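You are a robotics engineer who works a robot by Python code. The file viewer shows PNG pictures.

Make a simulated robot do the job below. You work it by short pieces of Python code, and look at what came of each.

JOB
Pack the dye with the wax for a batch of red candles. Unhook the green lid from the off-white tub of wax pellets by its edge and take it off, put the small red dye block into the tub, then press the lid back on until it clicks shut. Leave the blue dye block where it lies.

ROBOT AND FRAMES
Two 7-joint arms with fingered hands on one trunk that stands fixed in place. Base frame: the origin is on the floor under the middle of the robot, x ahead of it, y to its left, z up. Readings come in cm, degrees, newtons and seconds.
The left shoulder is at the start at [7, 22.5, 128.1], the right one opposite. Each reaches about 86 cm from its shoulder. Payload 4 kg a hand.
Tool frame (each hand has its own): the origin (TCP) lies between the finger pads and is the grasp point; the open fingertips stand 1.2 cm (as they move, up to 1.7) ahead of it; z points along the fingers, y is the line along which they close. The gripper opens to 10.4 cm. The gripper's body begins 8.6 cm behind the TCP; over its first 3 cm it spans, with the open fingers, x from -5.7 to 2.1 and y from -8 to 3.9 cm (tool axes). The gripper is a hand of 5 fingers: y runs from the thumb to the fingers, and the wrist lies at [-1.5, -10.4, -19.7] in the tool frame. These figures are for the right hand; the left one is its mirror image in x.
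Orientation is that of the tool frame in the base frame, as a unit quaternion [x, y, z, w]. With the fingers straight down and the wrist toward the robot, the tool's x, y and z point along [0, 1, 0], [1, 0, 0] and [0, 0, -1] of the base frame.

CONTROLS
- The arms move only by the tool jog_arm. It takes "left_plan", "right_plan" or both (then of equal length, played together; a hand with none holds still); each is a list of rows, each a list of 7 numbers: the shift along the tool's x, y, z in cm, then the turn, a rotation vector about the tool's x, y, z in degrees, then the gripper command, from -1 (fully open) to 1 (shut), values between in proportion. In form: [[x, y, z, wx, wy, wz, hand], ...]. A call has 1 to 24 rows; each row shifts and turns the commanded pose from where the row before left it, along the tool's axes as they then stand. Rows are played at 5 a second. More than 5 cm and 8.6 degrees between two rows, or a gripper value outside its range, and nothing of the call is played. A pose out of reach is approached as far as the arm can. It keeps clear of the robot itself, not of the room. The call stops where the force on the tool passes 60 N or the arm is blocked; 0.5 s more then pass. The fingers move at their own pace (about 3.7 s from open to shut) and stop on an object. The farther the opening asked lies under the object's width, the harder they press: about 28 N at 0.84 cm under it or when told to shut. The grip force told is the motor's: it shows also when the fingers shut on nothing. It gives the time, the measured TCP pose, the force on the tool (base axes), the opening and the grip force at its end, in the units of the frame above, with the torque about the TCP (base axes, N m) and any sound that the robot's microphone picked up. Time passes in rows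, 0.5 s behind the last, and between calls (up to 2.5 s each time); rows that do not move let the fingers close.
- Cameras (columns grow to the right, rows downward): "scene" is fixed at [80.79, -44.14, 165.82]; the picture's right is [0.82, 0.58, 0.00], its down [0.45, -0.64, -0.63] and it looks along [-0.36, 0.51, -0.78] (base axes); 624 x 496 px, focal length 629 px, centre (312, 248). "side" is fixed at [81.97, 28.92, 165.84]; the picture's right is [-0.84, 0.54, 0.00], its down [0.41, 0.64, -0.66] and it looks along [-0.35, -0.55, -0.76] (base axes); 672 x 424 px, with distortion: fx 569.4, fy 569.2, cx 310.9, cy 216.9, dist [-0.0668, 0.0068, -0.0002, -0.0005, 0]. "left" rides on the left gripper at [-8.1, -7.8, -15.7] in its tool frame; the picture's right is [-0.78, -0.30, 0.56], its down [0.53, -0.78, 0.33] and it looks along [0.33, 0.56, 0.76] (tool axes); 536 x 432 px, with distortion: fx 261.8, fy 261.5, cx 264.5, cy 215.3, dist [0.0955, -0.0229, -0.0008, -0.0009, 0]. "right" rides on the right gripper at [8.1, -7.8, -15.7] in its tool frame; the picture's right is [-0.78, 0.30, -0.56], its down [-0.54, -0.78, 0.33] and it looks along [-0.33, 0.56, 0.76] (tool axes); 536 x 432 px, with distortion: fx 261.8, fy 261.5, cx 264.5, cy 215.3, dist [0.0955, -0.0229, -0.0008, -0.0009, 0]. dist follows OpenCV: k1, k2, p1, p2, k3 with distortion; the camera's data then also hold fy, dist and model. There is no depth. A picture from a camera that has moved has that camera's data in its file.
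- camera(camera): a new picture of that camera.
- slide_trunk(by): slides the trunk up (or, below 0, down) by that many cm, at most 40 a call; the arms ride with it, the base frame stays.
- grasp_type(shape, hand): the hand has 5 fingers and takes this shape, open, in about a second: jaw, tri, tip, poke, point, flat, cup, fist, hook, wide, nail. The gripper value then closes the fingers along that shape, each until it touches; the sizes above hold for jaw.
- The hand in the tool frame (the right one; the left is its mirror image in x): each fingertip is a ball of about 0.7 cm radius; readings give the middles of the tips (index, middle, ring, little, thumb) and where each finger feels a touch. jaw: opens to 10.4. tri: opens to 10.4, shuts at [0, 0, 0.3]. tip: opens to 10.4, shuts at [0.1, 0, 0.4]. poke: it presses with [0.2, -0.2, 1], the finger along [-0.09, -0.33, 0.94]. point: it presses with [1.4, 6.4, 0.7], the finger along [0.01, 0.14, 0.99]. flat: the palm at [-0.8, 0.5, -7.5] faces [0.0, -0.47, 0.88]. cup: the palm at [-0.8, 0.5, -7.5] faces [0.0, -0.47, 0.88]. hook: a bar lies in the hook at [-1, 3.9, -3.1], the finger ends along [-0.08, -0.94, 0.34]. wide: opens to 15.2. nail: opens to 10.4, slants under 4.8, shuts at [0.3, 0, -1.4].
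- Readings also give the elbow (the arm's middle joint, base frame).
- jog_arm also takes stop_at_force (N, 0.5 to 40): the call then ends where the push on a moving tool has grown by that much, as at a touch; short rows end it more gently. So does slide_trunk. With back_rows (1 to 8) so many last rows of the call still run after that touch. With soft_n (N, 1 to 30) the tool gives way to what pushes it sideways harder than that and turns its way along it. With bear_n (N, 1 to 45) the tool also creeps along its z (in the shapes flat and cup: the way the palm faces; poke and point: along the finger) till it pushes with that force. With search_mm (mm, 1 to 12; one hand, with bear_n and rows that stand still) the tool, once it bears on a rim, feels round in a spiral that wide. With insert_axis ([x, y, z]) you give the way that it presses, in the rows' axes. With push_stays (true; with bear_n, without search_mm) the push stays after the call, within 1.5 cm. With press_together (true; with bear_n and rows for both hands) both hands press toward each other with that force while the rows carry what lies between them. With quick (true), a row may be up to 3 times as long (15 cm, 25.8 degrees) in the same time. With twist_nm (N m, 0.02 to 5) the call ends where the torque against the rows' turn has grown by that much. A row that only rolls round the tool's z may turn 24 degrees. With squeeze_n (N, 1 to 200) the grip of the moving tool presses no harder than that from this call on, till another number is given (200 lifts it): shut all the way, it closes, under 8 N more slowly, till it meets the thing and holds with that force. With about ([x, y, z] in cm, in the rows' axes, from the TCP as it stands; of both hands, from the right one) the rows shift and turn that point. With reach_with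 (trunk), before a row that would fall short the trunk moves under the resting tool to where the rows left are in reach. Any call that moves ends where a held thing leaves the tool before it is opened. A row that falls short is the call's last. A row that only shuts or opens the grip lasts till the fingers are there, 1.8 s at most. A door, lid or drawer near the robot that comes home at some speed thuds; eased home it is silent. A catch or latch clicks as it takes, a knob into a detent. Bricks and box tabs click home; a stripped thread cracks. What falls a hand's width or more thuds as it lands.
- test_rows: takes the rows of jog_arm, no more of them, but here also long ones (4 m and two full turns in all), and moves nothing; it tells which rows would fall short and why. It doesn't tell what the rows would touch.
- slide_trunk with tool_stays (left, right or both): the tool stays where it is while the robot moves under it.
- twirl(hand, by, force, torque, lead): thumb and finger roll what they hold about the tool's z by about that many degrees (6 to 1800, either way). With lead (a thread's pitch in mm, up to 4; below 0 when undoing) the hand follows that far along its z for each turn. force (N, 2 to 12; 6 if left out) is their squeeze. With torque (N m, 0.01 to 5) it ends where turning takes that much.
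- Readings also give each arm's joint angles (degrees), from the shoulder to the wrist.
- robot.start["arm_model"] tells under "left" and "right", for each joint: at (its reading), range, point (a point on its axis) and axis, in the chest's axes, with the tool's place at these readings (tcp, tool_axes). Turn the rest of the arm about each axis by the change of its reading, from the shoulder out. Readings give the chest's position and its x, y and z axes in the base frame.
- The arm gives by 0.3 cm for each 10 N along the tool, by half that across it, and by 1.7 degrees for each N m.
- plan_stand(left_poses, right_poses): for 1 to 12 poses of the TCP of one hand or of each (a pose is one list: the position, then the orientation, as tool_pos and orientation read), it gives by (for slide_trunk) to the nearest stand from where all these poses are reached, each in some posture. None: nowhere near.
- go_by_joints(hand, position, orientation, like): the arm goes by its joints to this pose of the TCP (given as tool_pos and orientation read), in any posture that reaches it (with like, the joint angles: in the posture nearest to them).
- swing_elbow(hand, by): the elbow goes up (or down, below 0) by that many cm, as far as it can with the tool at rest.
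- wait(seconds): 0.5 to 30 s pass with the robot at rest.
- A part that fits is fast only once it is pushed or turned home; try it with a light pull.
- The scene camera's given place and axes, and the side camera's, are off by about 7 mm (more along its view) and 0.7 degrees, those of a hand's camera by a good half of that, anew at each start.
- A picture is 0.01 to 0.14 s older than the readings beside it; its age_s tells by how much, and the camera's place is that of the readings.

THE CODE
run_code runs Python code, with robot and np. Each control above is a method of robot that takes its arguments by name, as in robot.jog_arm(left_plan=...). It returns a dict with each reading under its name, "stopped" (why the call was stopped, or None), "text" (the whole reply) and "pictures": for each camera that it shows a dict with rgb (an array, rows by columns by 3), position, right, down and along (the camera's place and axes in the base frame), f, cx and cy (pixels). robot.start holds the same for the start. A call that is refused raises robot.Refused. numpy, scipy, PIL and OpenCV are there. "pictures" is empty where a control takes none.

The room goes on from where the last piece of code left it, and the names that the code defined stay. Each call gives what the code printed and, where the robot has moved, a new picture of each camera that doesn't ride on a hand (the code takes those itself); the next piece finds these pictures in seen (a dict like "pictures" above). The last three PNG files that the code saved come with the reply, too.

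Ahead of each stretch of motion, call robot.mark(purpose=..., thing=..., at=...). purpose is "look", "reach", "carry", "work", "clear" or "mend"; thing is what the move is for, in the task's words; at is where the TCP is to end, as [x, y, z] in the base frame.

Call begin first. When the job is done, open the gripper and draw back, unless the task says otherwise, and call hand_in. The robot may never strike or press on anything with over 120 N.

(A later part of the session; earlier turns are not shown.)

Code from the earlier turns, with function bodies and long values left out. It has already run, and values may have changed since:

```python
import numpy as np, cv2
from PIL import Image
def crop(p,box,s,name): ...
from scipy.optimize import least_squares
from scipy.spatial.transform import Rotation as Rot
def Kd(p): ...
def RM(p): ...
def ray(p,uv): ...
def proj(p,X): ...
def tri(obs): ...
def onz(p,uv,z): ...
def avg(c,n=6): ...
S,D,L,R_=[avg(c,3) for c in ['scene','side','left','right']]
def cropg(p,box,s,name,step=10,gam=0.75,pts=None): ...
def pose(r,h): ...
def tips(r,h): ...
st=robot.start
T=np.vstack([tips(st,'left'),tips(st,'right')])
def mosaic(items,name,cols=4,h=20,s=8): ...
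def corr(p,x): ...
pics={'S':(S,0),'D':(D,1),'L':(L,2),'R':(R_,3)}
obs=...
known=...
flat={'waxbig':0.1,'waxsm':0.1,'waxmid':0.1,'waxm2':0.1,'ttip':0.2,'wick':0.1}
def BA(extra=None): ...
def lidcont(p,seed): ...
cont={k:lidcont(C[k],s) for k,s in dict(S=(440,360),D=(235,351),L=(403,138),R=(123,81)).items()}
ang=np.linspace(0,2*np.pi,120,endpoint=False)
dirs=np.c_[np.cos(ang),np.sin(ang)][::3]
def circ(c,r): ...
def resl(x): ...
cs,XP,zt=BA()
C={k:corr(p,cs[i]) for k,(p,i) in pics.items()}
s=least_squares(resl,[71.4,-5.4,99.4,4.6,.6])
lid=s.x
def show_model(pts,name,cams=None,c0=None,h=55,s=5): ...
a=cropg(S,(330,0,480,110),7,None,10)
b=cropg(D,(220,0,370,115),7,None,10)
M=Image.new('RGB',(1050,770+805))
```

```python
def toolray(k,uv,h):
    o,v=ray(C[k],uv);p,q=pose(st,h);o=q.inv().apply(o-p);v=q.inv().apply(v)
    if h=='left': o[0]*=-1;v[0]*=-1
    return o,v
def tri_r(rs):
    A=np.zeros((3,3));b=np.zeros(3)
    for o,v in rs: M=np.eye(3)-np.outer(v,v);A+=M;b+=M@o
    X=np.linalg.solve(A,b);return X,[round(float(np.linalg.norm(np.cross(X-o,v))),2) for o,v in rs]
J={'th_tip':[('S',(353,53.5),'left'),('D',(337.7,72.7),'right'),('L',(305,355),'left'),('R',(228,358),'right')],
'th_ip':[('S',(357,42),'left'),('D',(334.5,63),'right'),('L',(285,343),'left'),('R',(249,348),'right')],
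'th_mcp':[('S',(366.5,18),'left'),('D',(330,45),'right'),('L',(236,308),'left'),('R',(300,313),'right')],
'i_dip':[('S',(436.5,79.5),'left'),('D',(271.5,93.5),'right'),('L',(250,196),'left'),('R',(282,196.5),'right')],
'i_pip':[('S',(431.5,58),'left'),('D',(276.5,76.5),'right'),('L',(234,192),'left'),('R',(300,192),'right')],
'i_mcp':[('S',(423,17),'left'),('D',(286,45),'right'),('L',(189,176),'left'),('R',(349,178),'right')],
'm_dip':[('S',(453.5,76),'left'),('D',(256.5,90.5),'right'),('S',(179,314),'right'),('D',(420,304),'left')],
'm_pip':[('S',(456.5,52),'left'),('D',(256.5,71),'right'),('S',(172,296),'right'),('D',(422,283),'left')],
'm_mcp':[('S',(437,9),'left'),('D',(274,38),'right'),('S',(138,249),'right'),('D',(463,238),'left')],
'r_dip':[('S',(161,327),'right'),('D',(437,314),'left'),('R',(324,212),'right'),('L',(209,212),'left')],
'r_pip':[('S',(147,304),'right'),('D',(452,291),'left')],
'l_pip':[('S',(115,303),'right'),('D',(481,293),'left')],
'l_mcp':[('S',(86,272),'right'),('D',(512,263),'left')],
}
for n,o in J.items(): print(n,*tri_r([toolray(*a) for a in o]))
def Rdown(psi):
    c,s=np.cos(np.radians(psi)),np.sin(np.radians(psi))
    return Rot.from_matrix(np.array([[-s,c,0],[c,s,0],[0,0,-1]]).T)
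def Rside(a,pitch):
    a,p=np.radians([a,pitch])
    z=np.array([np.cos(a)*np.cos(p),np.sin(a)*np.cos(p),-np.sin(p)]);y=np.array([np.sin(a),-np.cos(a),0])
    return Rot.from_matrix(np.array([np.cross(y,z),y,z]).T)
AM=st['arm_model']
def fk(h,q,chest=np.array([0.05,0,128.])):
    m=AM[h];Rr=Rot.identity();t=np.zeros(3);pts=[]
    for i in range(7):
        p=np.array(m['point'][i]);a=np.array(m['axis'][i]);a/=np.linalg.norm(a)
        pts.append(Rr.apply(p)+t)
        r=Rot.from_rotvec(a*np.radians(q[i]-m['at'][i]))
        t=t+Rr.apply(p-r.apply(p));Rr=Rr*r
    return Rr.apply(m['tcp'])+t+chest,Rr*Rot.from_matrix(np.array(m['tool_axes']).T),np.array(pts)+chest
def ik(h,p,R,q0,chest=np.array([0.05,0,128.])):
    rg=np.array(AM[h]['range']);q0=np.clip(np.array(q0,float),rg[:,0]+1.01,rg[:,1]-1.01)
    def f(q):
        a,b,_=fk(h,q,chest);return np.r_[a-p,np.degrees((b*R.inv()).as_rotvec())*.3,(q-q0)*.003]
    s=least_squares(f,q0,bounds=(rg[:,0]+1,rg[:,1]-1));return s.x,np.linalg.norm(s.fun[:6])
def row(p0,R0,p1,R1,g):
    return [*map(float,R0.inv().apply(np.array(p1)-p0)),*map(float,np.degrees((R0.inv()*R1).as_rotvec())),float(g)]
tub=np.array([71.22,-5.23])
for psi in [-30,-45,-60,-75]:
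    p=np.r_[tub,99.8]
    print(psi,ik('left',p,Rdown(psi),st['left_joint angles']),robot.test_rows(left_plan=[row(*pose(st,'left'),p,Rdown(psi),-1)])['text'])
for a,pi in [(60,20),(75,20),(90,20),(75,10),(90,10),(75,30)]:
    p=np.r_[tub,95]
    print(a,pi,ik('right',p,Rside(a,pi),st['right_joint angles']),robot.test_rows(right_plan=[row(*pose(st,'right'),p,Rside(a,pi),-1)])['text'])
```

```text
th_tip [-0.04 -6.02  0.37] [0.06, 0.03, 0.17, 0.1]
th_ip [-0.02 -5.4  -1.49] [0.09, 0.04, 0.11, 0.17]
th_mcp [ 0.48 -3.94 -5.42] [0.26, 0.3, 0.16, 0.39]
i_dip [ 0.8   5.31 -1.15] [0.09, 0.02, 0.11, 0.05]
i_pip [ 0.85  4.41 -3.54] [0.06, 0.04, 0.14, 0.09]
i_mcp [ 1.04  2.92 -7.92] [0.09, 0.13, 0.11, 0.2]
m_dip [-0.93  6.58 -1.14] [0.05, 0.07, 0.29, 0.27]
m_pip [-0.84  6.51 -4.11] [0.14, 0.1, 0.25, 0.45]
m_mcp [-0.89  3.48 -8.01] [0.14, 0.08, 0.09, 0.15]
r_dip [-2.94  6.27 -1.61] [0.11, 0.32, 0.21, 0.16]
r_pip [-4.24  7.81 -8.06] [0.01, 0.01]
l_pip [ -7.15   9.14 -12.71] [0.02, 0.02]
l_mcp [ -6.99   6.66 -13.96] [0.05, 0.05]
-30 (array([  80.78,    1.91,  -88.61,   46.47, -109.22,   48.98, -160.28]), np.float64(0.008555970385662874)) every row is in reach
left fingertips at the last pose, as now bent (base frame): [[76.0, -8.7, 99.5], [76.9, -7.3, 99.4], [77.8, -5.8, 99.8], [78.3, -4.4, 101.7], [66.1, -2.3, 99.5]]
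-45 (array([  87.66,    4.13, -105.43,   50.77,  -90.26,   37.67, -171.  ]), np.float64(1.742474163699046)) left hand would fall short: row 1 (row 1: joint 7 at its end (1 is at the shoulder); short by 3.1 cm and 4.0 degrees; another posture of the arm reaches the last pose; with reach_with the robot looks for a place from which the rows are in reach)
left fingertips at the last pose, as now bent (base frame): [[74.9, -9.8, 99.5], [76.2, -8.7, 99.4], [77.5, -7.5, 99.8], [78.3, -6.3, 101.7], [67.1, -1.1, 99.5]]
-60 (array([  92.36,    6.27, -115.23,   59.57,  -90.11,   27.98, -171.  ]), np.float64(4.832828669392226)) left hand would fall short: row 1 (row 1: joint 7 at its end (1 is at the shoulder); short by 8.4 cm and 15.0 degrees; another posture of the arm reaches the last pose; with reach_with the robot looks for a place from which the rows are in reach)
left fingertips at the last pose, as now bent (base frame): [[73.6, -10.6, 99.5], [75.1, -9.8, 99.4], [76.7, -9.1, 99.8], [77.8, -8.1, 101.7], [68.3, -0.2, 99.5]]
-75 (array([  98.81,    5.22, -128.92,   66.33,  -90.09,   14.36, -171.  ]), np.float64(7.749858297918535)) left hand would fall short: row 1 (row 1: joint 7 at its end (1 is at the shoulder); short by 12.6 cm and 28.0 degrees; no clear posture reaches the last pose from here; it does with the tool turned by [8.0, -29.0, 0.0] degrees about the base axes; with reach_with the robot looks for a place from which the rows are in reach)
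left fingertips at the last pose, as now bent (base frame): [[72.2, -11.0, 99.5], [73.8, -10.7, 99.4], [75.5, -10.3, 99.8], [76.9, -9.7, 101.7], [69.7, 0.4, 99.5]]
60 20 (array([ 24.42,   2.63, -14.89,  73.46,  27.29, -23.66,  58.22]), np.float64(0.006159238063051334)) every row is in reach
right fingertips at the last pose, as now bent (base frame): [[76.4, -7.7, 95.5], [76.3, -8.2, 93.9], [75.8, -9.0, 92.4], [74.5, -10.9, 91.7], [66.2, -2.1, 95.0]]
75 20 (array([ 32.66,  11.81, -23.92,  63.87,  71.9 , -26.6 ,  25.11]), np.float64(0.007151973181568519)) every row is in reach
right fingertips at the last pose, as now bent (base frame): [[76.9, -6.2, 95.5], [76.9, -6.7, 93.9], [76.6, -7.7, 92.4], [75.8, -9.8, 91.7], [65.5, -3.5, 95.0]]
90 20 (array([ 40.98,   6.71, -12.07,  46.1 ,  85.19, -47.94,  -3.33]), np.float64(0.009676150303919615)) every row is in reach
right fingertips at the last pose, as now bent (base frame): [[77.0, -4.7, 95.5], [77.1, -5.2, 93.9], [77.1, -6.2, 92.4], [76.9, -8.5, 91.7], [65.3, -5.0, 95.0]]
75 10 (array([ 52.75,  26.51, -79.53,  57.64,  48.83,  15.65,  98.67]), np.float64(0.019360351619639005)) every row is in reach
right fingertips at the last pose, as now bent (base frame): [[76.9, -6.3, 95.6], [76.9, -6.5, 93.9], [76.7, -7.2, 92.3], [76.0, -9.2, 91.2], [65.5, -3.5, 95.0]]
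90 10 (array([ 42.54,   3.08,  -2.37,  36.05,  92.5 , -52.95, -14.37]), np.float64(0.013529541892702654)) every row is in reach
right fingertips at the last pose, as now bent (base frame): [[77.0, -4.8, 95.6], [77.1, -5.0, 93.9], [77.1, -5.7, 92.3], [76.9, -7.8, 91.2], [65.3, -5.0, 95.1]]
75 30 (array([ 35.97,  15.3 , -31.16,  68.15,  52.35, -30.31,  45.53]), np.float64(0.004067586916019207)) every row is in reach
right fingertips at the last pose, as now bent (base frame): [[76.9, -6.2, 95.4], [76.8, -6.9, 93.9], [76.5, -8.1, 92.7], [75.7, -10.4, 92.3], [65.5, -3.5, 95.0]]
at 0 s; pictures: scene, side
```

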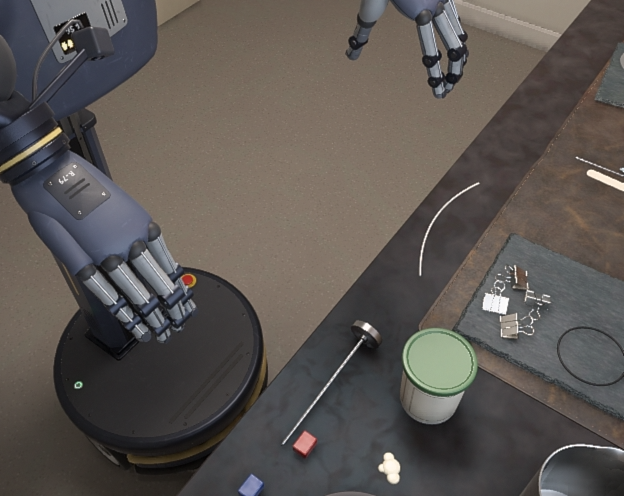

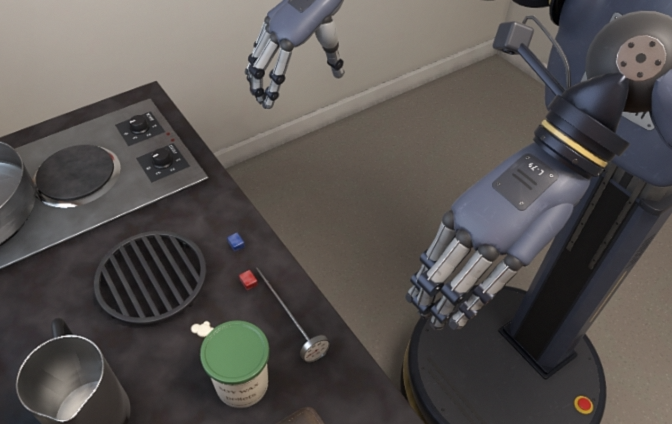

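```python
from scipy.spatial.transform import Slerp
from math import comb
def ease(t): return t*t*(3-2*t)
def bez(Pts,t):
    n=len(Pts)-1;return sum(comb(n,i)*t**i*(1-t)**(n-i)*np.array(Pts[i],float) for i in range(n+1))
def path(p0,R0,ctrl,R1,n,g0,g1=None,rspan=(0,1),gspan=(0,1),e=ease):
    g1=g0 if g1 is None else g1
    sl=Slerp([0,1],Rot.concatenate([R0,R1]));out=[]
    for i in range(1,n+1):
        t=i/n
        tr=e(np.clip((t-rspan[0])/(rspan[1]-rspan[0]),0,1));tg=np.clip((t-gspan[0])/(gspan[1]-gspan[0]),0,1)
        out.append((bez([p0]+list(ctrl),e(t)),sl(tr),g0+(g1-g0)*tg))
    return out
def rows(p0,R0,ps):
    out=[]
    for p,R,g in ps:
        out.append(row(p0,R0,p,R,g));p0,R0=np.array(p),R
    a=np.array(out);print('max step',np.linalg.norm(a[:,:3],axis=1).max().round(2),np.linalg.norm(a[:,3:6],axis=1).max().round(2))
    return out
def gw(w): return float(np.clip(1-2*w/10.4,-1,1))
RL=Rdown(-25);RR=Rside(85,15)
hz=np.array([np.cos(np.radians(85)),np.sin(np.radians(85)),0])
gR=np.r_[tub,94.95]+0.3*hz
preR=gR-RR.apply([0,0,7.5])
gL=np.r_[tub,99.8]-RL.apply([0.4,0,0])
preL=gL+[0,0,6]
pl,ql=pose(st,'left');pr,qr=pose(st,'right')
pL=path(pl,ql,[preL+[0,0,8],preL],RL,18,-1)
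pR=path(pr,qr,[preR-RR.apply([0,0,9])+[-2,0,2],preR],RR,18,-1,rspan=(0,.92))
def peel(p,R,deg,piv):
    r=Rot.from_rotvec(R.apply([1,0,0])*np.radians(-deg));return piv+r.apply(p-piv),r*R
piv=gL+RL.apply([0,-4.4,0])
pk,Rk=peel(gL,RL,15,piv);print(pk,Rk.apply([0,1,0]))
print(robot.test_rows(left_plan=rows(pl,ql,pL+[(gL,RL,-1),(pk,Rk,-1),(pk+[0,0,4],RL,-1),([65,12,110],Rdown(-15),-1)]),right_plan=rows(pr,qr,pR+[(gR,RR,-1)]*4))['text'])
print(ik('left',gL,RL,st['left_joint angles']),ik('left',pk,Rk,st['left_joint angles']))
red=np.array([61.93,-19.95,90.6])
for psi in [90,75]:
    print(robot.test_rows(right_plan=rows(pr,qr,pR+[(gR,RR,-1),(preR,RR,-1),(red+[0,0,8],Rdown(psi),-1),(red+[0,0,.5],Rdown(psi),-1),(red+[0,0,14],Rdown(psi),-1),(np.r_[tub,102],Rdown(45),-1)]))['text'])
    print(ik('right',red,Rdown(psi),st['right_joint angles']))
for p,R,g in pR[::2]: print(p,p+R.apply([-4.3,5.7,-1.9]),p+R.apply([-1.5,-10.4,-19.7]))
```

```text
[ 70.92  -5.53 100.94] [ 0.88 -0.41  0.26]
max step 19.18 15.0
max step 7.5 6.79
every row is in reach
left fingertips at the last pose, as now bent (base frame): [[70.4, 9.9, 109.7], [71.0, 11.5, 109.5], [71.5, 13.1, 109.9], [71.6, 14.7, 111.8], [59.3, 13.5, 109.7]]
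right fingertips at the last pose, as now bent (base frame): [[77.0, -5.0, 95.5], [77.1, -5.3, 93.9], [77.0, -6.2, 92.3], [76.6, -8.3, 91.4], [65.3, -4.2, 95.0]]
(array([  81.59,    1.32,  -90.81,   47.77, -112.59,   49.92, -151.11]), np.float64(0.007488469574019133)) (array([  81.44,   10.67,  -95.92,   66.6 , -135.24,   39.84, -125.92]), np.float64(0.0028864473570240205))
max step 17.6 115.18
every row is in reach
right fingertips at the last pose, as now bent (base frame): [[74.9, -0.7, 101.8], [76.1, -1.8, 101.7], [77.3, -3.0, 102.1], [78.3, -4.2, 104.0], [67.0, -9.4, 101.9]]
(array([ 53.06,  23.21, -36.67,  50.45,  78.35, -85.57, -80.88]), np.float64(0.010976709326329806))
max step 17.6 105.15
every row is in reach
right fingertips at the last pose, as now bent (base frame): [[74.9, -0.7, 101.8], [76.1, -1.8, 101.7], [77.3, -3.0, 102.1], [78.3, -4.2, 104.0], [67.0, -9.4, 101.9]]
(array([ 48.2 ,  27.78, -37.19,  61.64,  77.02, -76.48, -63.19]), np.float64(0.008101690408806867))
[ 47.9  -25.64 118.9 ] [ 53.59 -29.97 120.75] [ 37.46 -27.43 138.55]
[ 50.45 -24.98 116.63] [ 56.11 -29.51 118.06] [ 39.91 -28.65 135.97]
[ 54.58 -23.74 112.92] [ 60.19 -28.5  113.58] [ 43.85 -30.56 131.27]
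[ 59.21 -22.   108.67] [ 64.76 -26.87 108.33] [ 48.22 -32.48 125.03]
[ 63.47 -19.87 104.64] [ 68.96 -24.61 103.23] [ 52.16 -33.72 118.01]
[ 66.78 -17.55 101.35] [ 72.23 -21.92  98.96] [ 55.16 -33.88 111.19]
[ 68.95 -15.28  99.01] [ 74.38 -19.2   95.88] [ 57.09 -33.03 105.55]
[ 70.11 -13.41  97.61] [ 75.53 -16.95  94.05] [ 58.1  -31.74 101.87]
[ 70.56 -12.3   96.97] [ 75.99 -15.74  93.31] [ 58.51 -30.74 100.62]
at 0 s; pictures: scene, side
```

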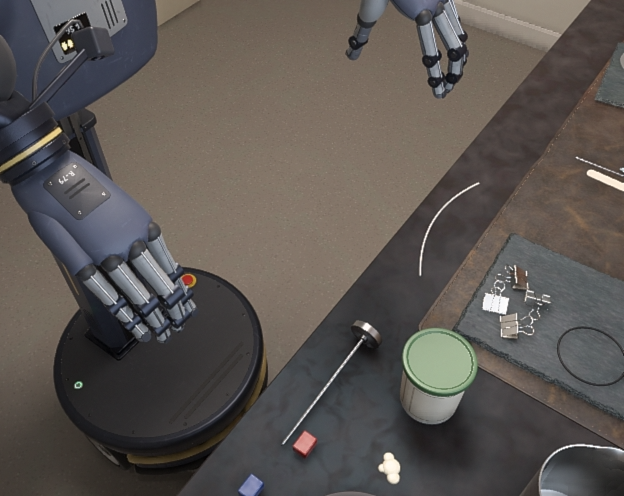

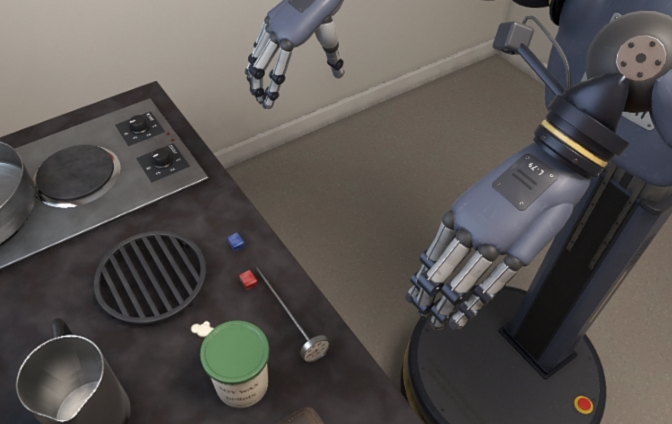

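```python
robot.mark(purpose='reach',thing='tub of wax pellets (right hand) and its green lid (left hand)',at=gR.tolist())
r=robot.jog_arm(left_plan=rows(pl,ql,pL),right_plan=rows(pr,qr,pR))
print(r['text'])
CI={'scene':0,'side':1,'left':2,'right':3}
RAW=[]
def cam(c,n=2):
    p=avg(c,n);RAW.append((c,p));return corr(p,cs[CI[c]])
L1,R1=cam('left'),cam('right')
model=np.vstack([circ(lid[:3],lid[3])[::3],circ(lid[:3]-[0,0,lid[4]],lid[3])[::3],circ([lid[0],lid[1],zt],3.75)[::3]])
cropg(L1,(0,0,536,432),2,'a.png',50,pts=proj(L1,model))
cropg(R1,(0,0,536,432),2,'b.png',50,pts=proj(R1,model))
print(preL,preR)
```

```text
max step 3.04 2.07
max step 3.29 6.79
time_s: 4.1
left_tool_pos: [71.11, -5.65, 105.7]
left_orientation: [0.842, 0.539, 0.0, 0.0]
left_force: [0.6, 0.0, -0.6]
left_torque: [-0.02, -0.01, 0.02]
left_width: 10.36
left_gripper_force: 0.1
left_shape: jaw
left_fingertips: [[-0.62, 5.83, 0.33], [1.11, 5.89, 0.44], [2.88, 6.03, -0.07], [4.26, 5.67, -1.87], [0.0, -5.98, 0.23]]
left_joint angles: [86.6, 2.3, -88.5, 50.6, -110.4, 55.5, -151.1]
left_elbow: [39.99, 22.13, 126.09]
right_tool_pos: [70.65, -12.12, 96.93]
right_orientation: [0.586, 0.535, 0.447, -0.413]
right_force: [-0.2, 0.7, 0.3]
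right_torque: [-0.02, -0.01, 0.03]
right_width: 10.37
right_gripper_force: 0.0
right_shape: jaw
right_fingertips: [[0.56, 5.86, 0.33], [-1.13, 5.89, 0.44], [-2.9, 5.89, 0.03], [-4.22, 5.73, -1.8], [0.0, -5.86, 0.21]]
right_joint angles: [37.3, 17.0, -17.7, 53.5, 99.5, -44.4, -0.4]
right_elbow: [27.85, -31.59, 104.14]
left joints allow a turn about the tool's z of: [10.0, -50.0]
right joints allow a turn about the tool's z of: [90.0, -30.0]
trunk travel left (down, up): [-77.6, 16.4]
chest position: [0.06, -0.01, 127.99]
chest axes: [[1.0, 0.0, -0.0002], [0.0, 1.0, 0.0001], [0.0002, -0.0001, 1.0]]
[ 71.05  -5.59 105.8 ] [ 70.61 -12.15  96.89]
at 4 s; pictures: scene, side, a.png, b.png
```

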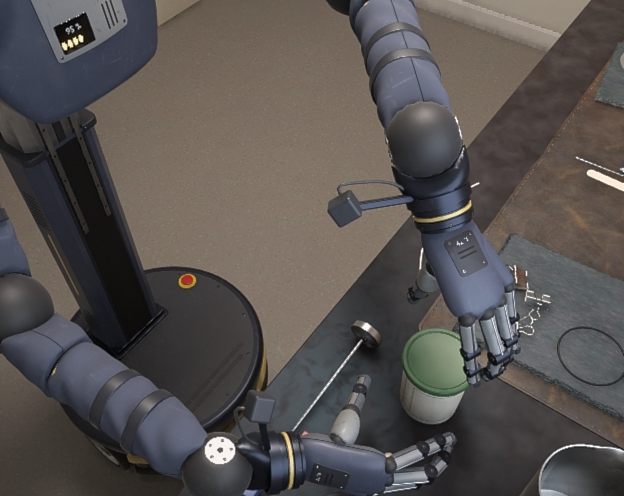

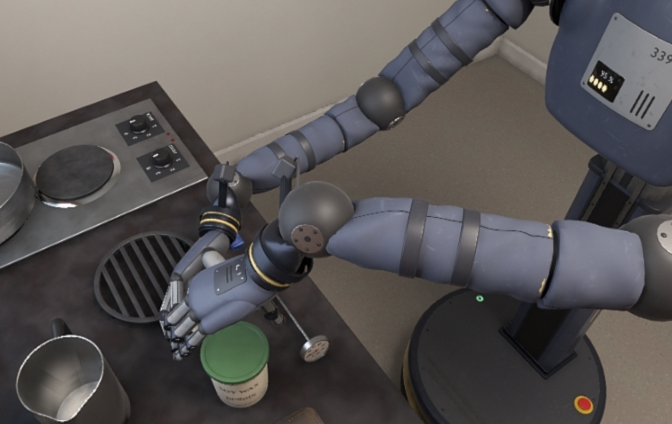

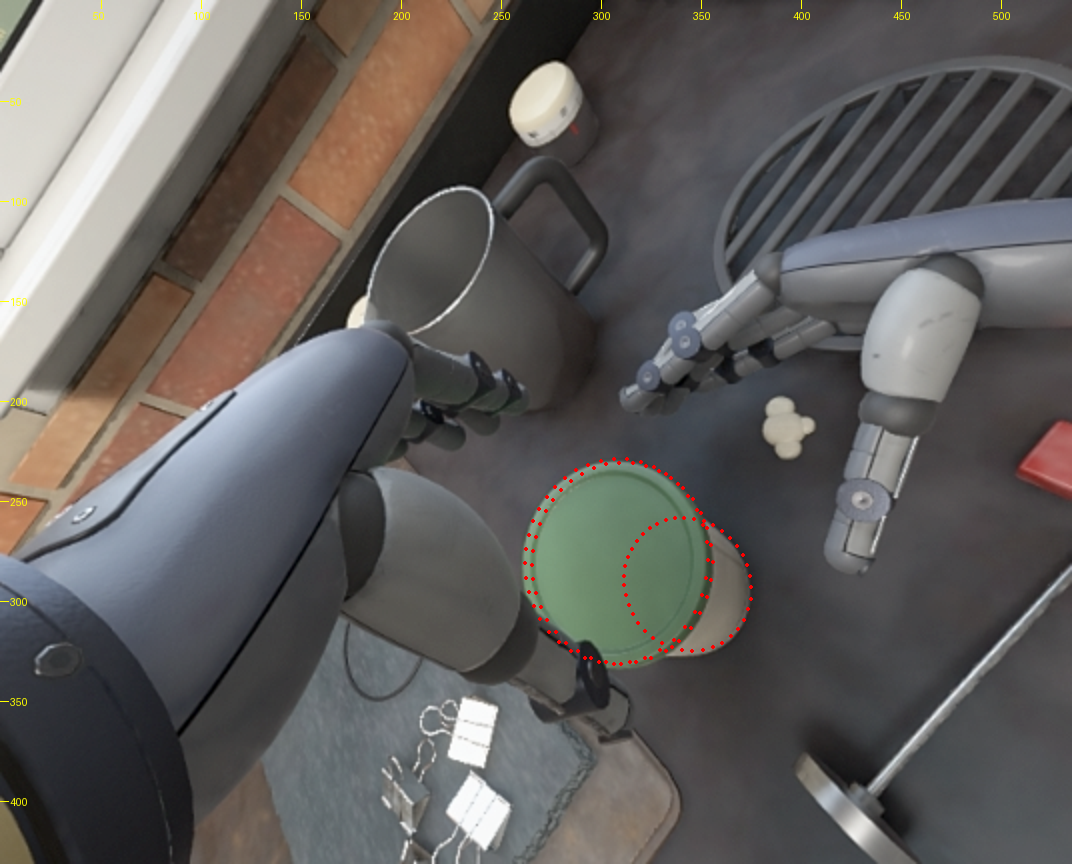

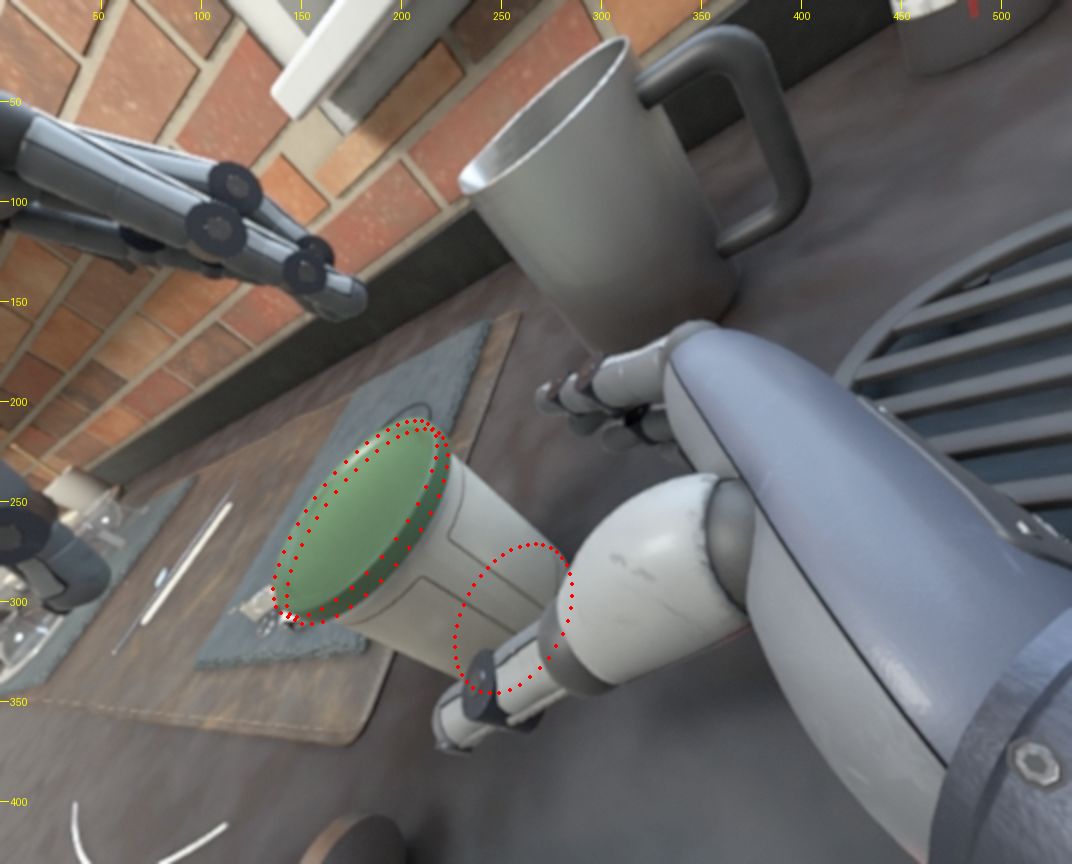

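```python
def sup_fit(views,x0,fix=None):
    def res(x):
        rr=[]
        for p,c,msk in views:
            pts=np.vstack([circ(x[:3],x[3]-.3),circ(x[:3]-[0,0,.09],x[3]-.09),circ(x[:3]-[0,0,.3],x[3]),circ(x[:3]-[0,0,x[4]],x[3])])
            d=(proj(p,pts)@dirs.T).max(0)-(c@dirs.T).max(0)
            rr+=list(d if msk is None else d[msk])
        if fix is not None: rr+=list((x[3:]-fix)*100)
        return np.array(rr)
    s=least_squares(res,x0,loss='soft_l1',f_scale=.5);return s.x,np.std(s.fun)
cL=lidcont(L1,(305,280));cR=lidcont(R1,(180,260))
x1,e=sup_fit([(L1,cL,None),(R1,cR,None)],lid);print(x1,e)
x0,e=sup_fit([(C[k],cont[k],None) for k in cont],lid);print(x0,e)
T1=np.vstack([tips(r,'left'),tips(r,'right')])
model=np.vstack([circ(x1[:3],x1[3]-.3)[::3],circ(x1[:3]-[0,0,x1[4]],x1[3])[::3],circ([x1[0],x1[1],zt],3.75)[::3],circ([x1[0],x1[1],95],3.85)[::3],circ([x1[0],x1[1],98],3.95)[::3],T1,np.array(list(XP.values()))])
cropg(L1,(240,180,440,350),5,'a.png',10,pts=proj(L1,model))
cropg(R1,(110,130,310,370),5,'b.png',10,pts=proj(R1,model))
cropg(R1,(120,190,260,340),7,'c.png',10)
```

```text
[ 71.39  -5.1  100.08   4.48   0.97] 1.2556404028779857
[ 71.21  -5.23 100.09   4.47   0.78] 0.2500700017922763
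at 4 s; pictures: a.png, b.png, c.png
```

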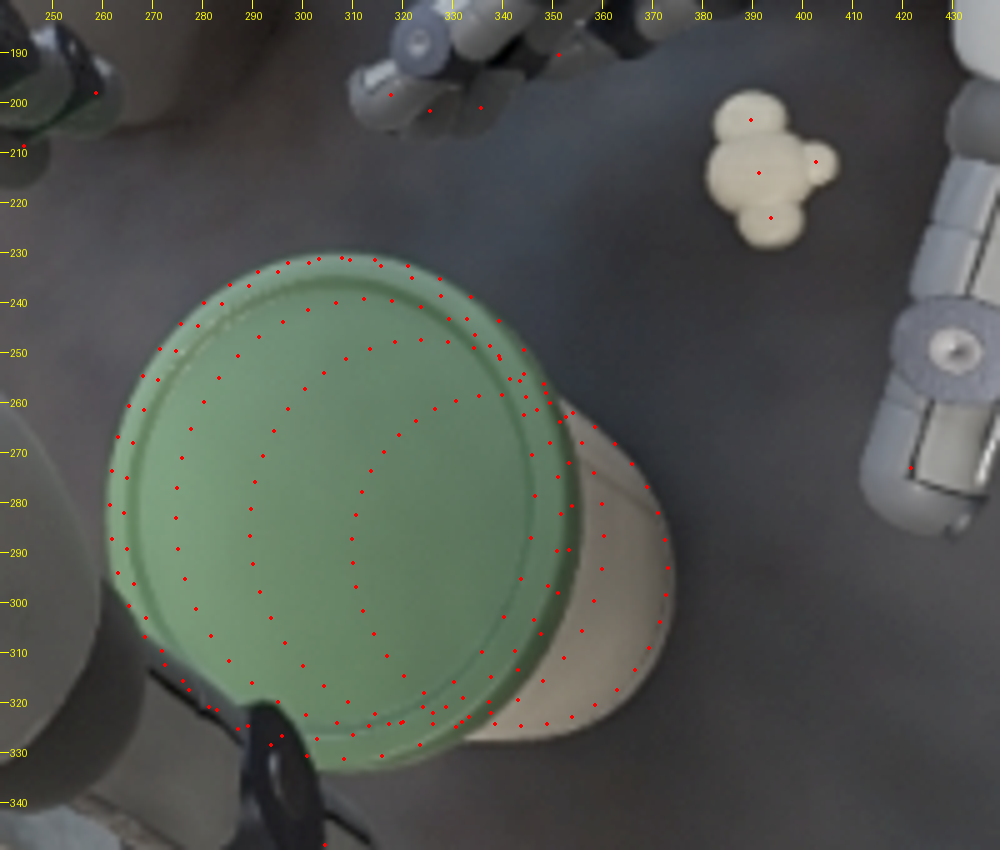

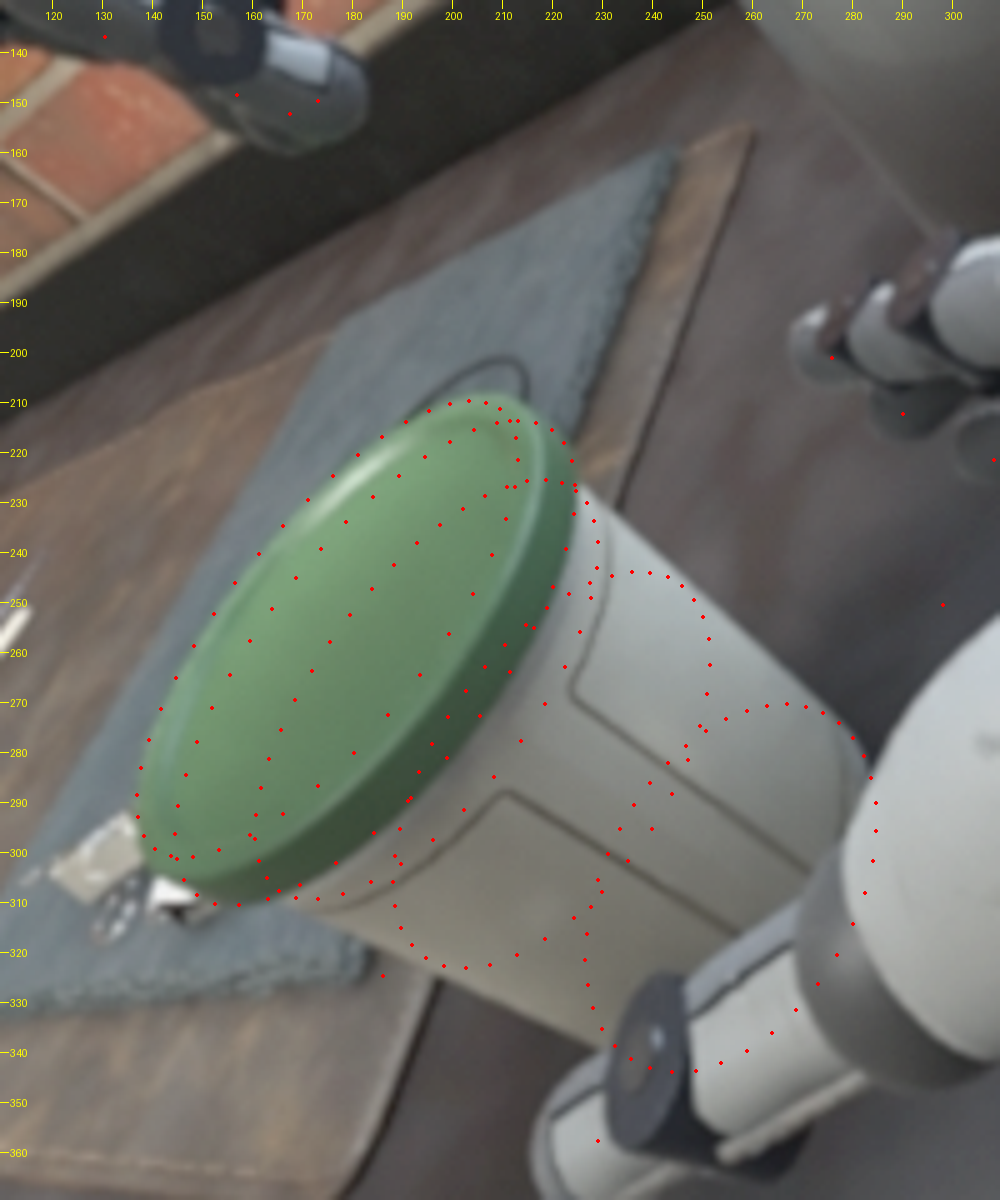

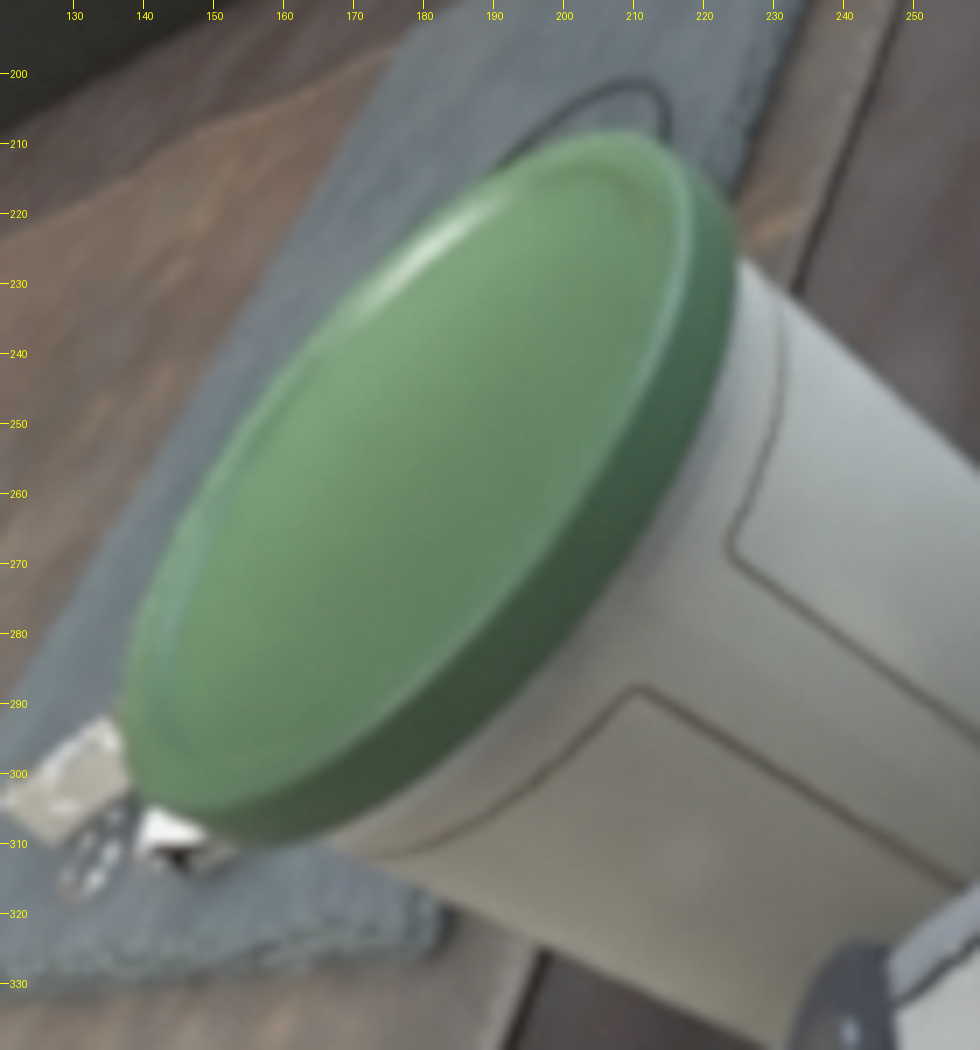

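```python
tub=np.array([71.25,-5.18])
gR=np.r_[tub,94.95]+0.3*hz
pr,qr=pose(r,'right')
ps=path(pr,qr,[gR],RR,7,-1,gw(9.4),gspan=(.6,1))+[(gR,RR,1)]+[(gR,RR,1)]*2
robot.mark(purpose='reach',thing='tub of wax pellets',at=gR.tolist())
r=robot.jog_arm(right_plan=rows(pr,qr,ps))
def brief(r,keys=None):
    for l in r['text'].split('\n'):
        if any(s in l for s in ['chest axes','trunk travel','elbow','joints allow']): continue
        print(l)
brief(r)
L2,R2=cam('left'),cam('right')
def lidmodel(c,top=100.08): return np.vstack([circ([c[0],c[1],top],4.17)[::3],circ([c[0],c[1],top-.85],4.47)[::3]])
model=np.vstack([lidmodel(tub),circ([*tub,zt],3.75)[::3]])
cropg(L2,(220,170,440,370),5,'a.png',20,pts=proj(L2,model))
cropg(R2,(60,130,360,400),4,'b.png',20,pts=proj(R2,model))
```

```text
max step 1.6 0.07
time_s: 7.9
left_tool_pos: [71.14, -5.65, 105.68]
left_orientation: [0.842, 0.539, 0.0, 0.0]
left_force: [-1.0, -0.5, 1.1]
left_mean force: [-0.16, -0.38, -0.01]
left_torque: [-0.01, 0.0, 0.01]
left_width: 10.36
left_gripper_force: 0.1
left_shape: jaw
left_fingertips: [[-0.62, 5.83, 0.33], [1.11, 5.89, 0.44], [2.88, 6.03, -0.07], [4.26, 5.67, -1.87], [0.0, -5.98, 0.23]]
left_joint angles: [86.6, 2.3, -88.5, 50.5, -110.4, 55.5, -151.2]
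right_tool_pos: [71.22, -4.94, 95.03]
right_orientation: [0.583, 0.539, 0.451, -0.408]
right_force: [0.0, -0.9, -0.7]
right_mean force: [0.53, 0.22, -0.15]
right_torque: [0.0, -0.04, -0.01]
right_width: 7.46
right_gripper_force: 28.1
right_shape: jaw
right_fingertips: [[0.67, 4.87, 0.55], [-1.18, 4.31, 0.41], [-2.68, 4.29, 0.04], [-4.17, 4.16, -1.19], [0.08, -4.03, 0.34]]
right_touch: [[0.8, 3.83, -1.85], [-1.12, 3.88, 0.38], [-2.72, 3.75, 0.16], -, [0.15, -3.78, -0.21]]
right_joint angles: [38.1, 9.0, -18.8, 48.9, 97.1, -39.1, -4.3]
chest position: [0.07, -0.01, 127.99]
at 8 s; pictures: scene, side, a.png, b.png
```

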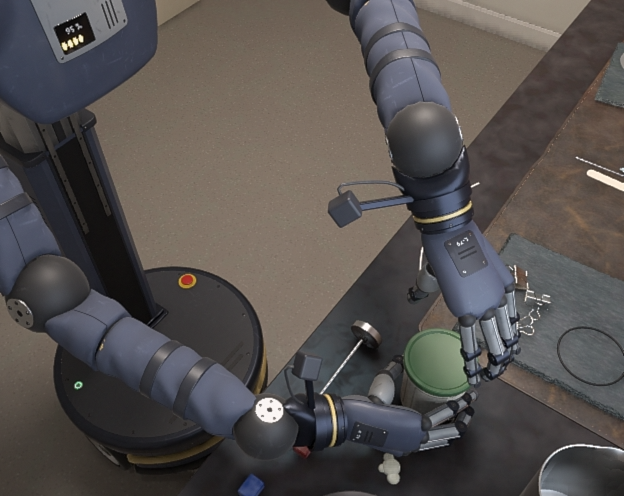

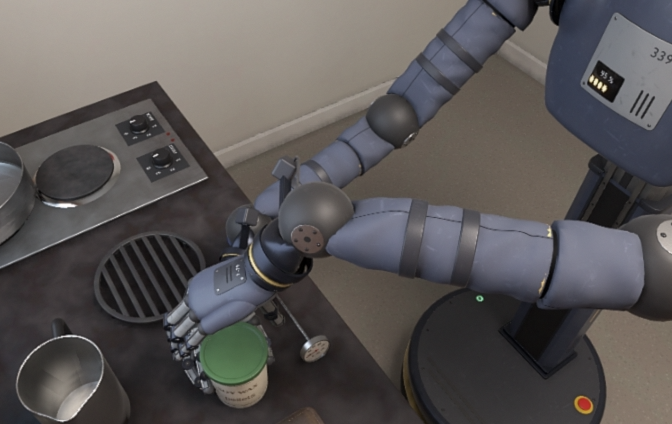

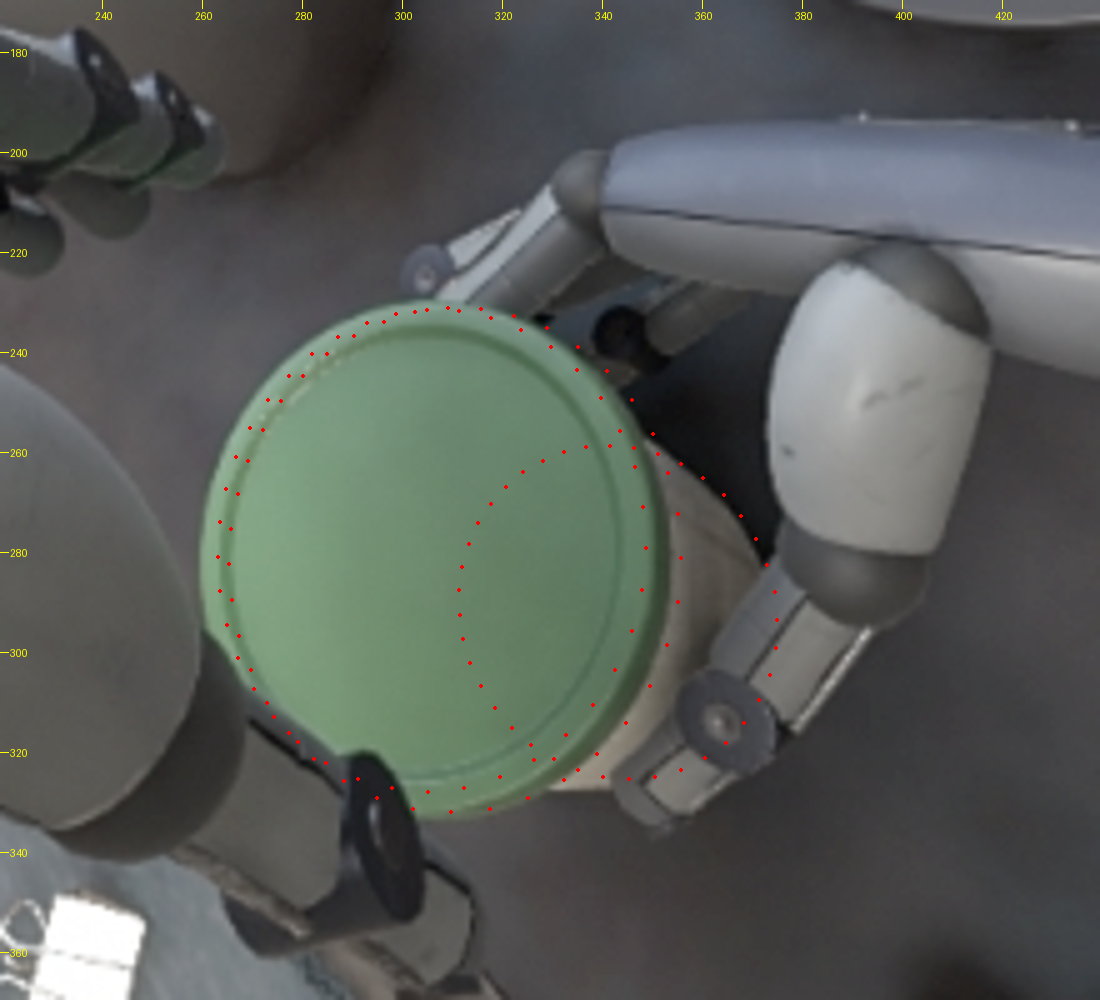

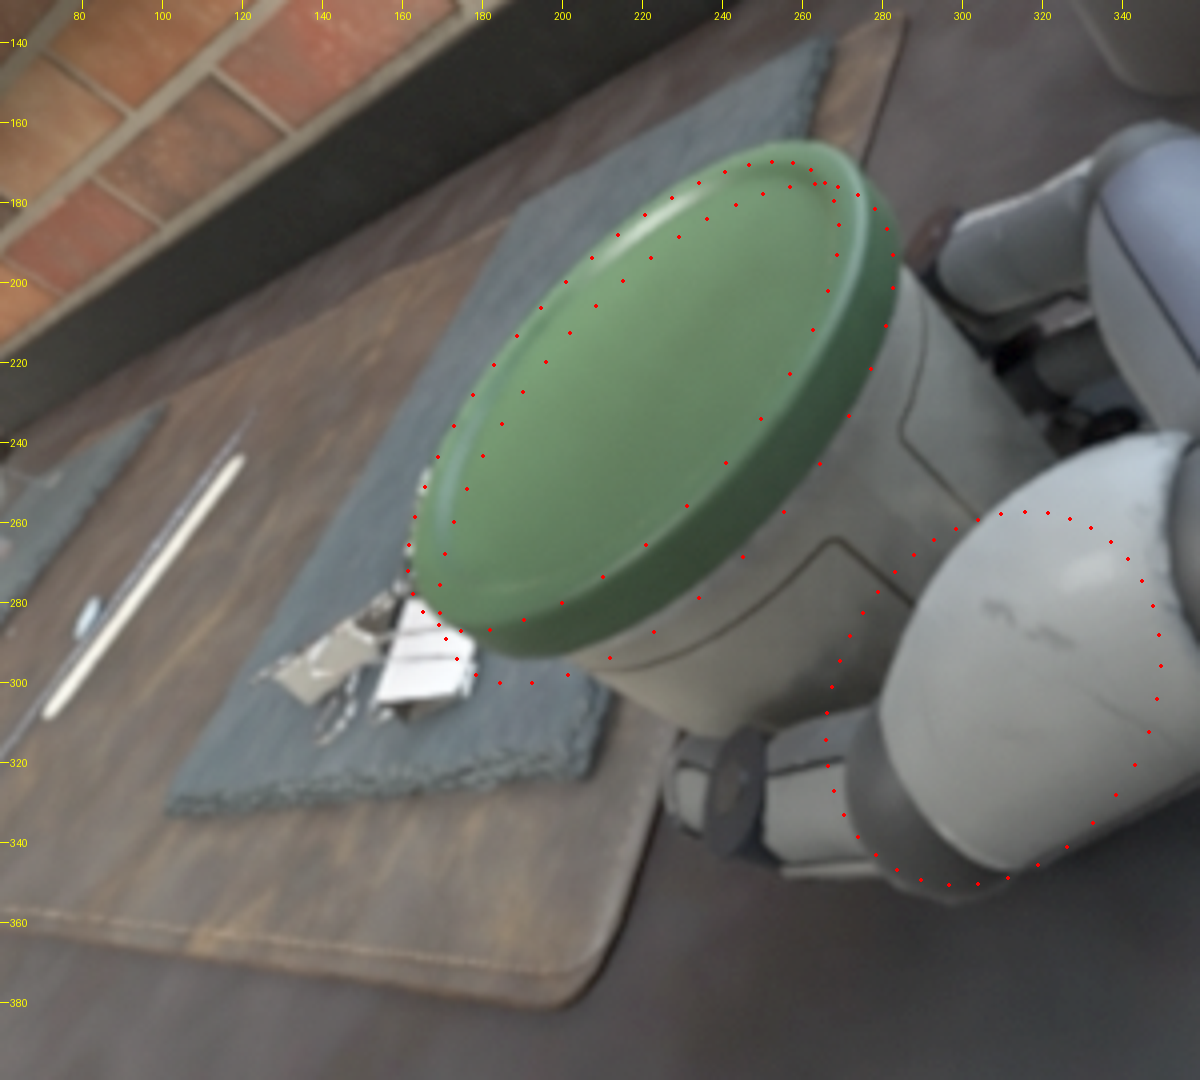

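```python
da=np.degrees(ang[::3])
mL=~((da>92)&(da<175))
c2L=lidcont(L2,(305,280));c2R=lidcont(R2,(220,230))
print(sup_fit([(L1,cL,mL),(R1,cR,None)],lid))
print(sup_fit([(L2,c2L,mL),(R2,c2R,None)],lid))
print(sup_fit([(L2,c2L,mL)],lid,fix=np.array([4.47,.85])))
print(sup_fit([(R2,c2R,None)],lid,fix=np.array([4.47,.85])))
print(sup_fit([(R1,cR,None)],lid,fix=np.array([4.47,.85])))
p,q=pose(r,'right');print([p+q.apply(t) for t in r['right_touch'] if t is not None and not isinstance(t,str)]);print(r['right_touch'])
print(tips(r,'right'))
```

```text
(array([ 71.41,  -5.06, 100.05,   4.51,   0.94]), np.float64(1.0223176764114985))
(array([ 71.63,  -5.11, 100.12,   4.47,   0.91]), np.float64(1.495851872632479))
(array([ 71.39,  -4.98, 100.21,   4.47,   0.85]), np.float64(0.376884235651102))
(array([ 71.64,  -5.16, 100.14,   4.47,   0.85]), np.float64(0.6146106138951962))
(array([ 71.34,  -5.33, 100.18,   4.47,   0.85]), np.float64(0.6146570833420485))
[array([74.89, -6.84, 96.32]), array([75.1 , -5.2 , 93.89]), array([74.94, -5.82, 92.4 ]), array([67.44, -4.78, 95.19])]
[[0.8, 3.83, -1.85], [-1.12, 3.88, 0.38], [-2.72, 3.75, 0.16], None, [0.15, -3.78, -0.21]]
[[76.13 -4.66 95.58]
 [75.53 -5.22 93.83]
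 [75.46 -5.97 92.48]
 [75.21 -7.53 91.36]
 [67.24 -4.24 94.98]]
at 8 s; pictures: none, as the robot has not moved
```

```python
lc=np.array([71.42,-5.05])
gL=np.r_[lc,99.55]-RL.apply([0.45,0,0])
pl,ql=pose(r,'left')
ps=path(pl,ql,[gL],RL,7,-1)+[(gL,RL,gw(7.5))]*3
robot.mark(purpose='reach',thing='edge of the green lid',at=gL.tolist())
r=robot.jog_arm(left_plan=rows(pl,ql,ps),squeeze_n=22)
brief(r)
L3,R3=cam('left'),cam('right')
cropg(L3,(150,120,450,400),4,'a.png',20)
cropg(R3,(60,100,360,370),4,'b.png',20)
def touches(r,h):
    p,q=pose(r,h);return [None if t is None else p+q.apply(t) for t in r.get(h+'_touch') or []]
print(touches(r,'left'))
```

```text
max step 1.31 0.05
time_s: 11.0
left_tool_pos: [71.16, -5.55, 99.69]
left_orientation: [0.845, 0.535, 0.0, -0.002]
left_force: [-2.3, 0.8, 0.0]
left_mean force: [-1.43, 0.13, -0.05]
left_torque: [0.04, 0.05, -0.03]
left_width: 8.42
left_gripper_force: 22.4
left_shape: jaw
left_fingertips: [[-0.62, 4.94, 0.38], [1.13, 4.92, 0.39], [2.84, 4.34, 0.0], [4.17, 4.47, -1.42], [-0.05, -4.77, 0.36]]
left_touch: [[-0.49, 4.44, 0.31], [1.05, 4.46, 0.42], [2.45, 3.96, -0.01], -, [0.06, -4.25, -0.05]]
left_joint angles: [81.4, 1.2, -90.6, 47.3, -112.3, 49.8, -152.0]
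right_tool_pos: [71.22, -4.92, 95.07]
right_orientation: [0.583, 0.539, 0.45, -0.409]
right_force: [2.4, -1.5, 0.8]
right_mean force: [1.28, -0.26, 0.19]
right_torque: [0.02, 0.02, 0.03]
right_width: 7.56
right_gripper_force: 28.6
right_shape: jaw
right_fingertips: [[0.64, 4.79, 0.59], [-1.18, 4.31, 0.41], [-2.78, 4.24, 0.04], [-4.19, 4.39, -1.36], [-0.05, -4.1, 0.27]]
right_touch: [[0.82, 3.83, -2.0], [-1.14, 3.89, 0.31], [-2.72, 3.8, 0.13], -, [-0.02, -3.81, -0.16]]
right_joint angles: [38.2, 9.0, -18.9, 48.9, 97.0, -39.1, -4.1]
chest position: [0.05, -0.02, 127.99]
[array([74.96, -7.89, 99.36]), array([75.64, -6.51, 99.26]), array([75.79, -5.03, 99.69]), None, array([67.34, -3.68, 99.75])]
at 11 s; pictures: scene, side, a.png, b.png
```

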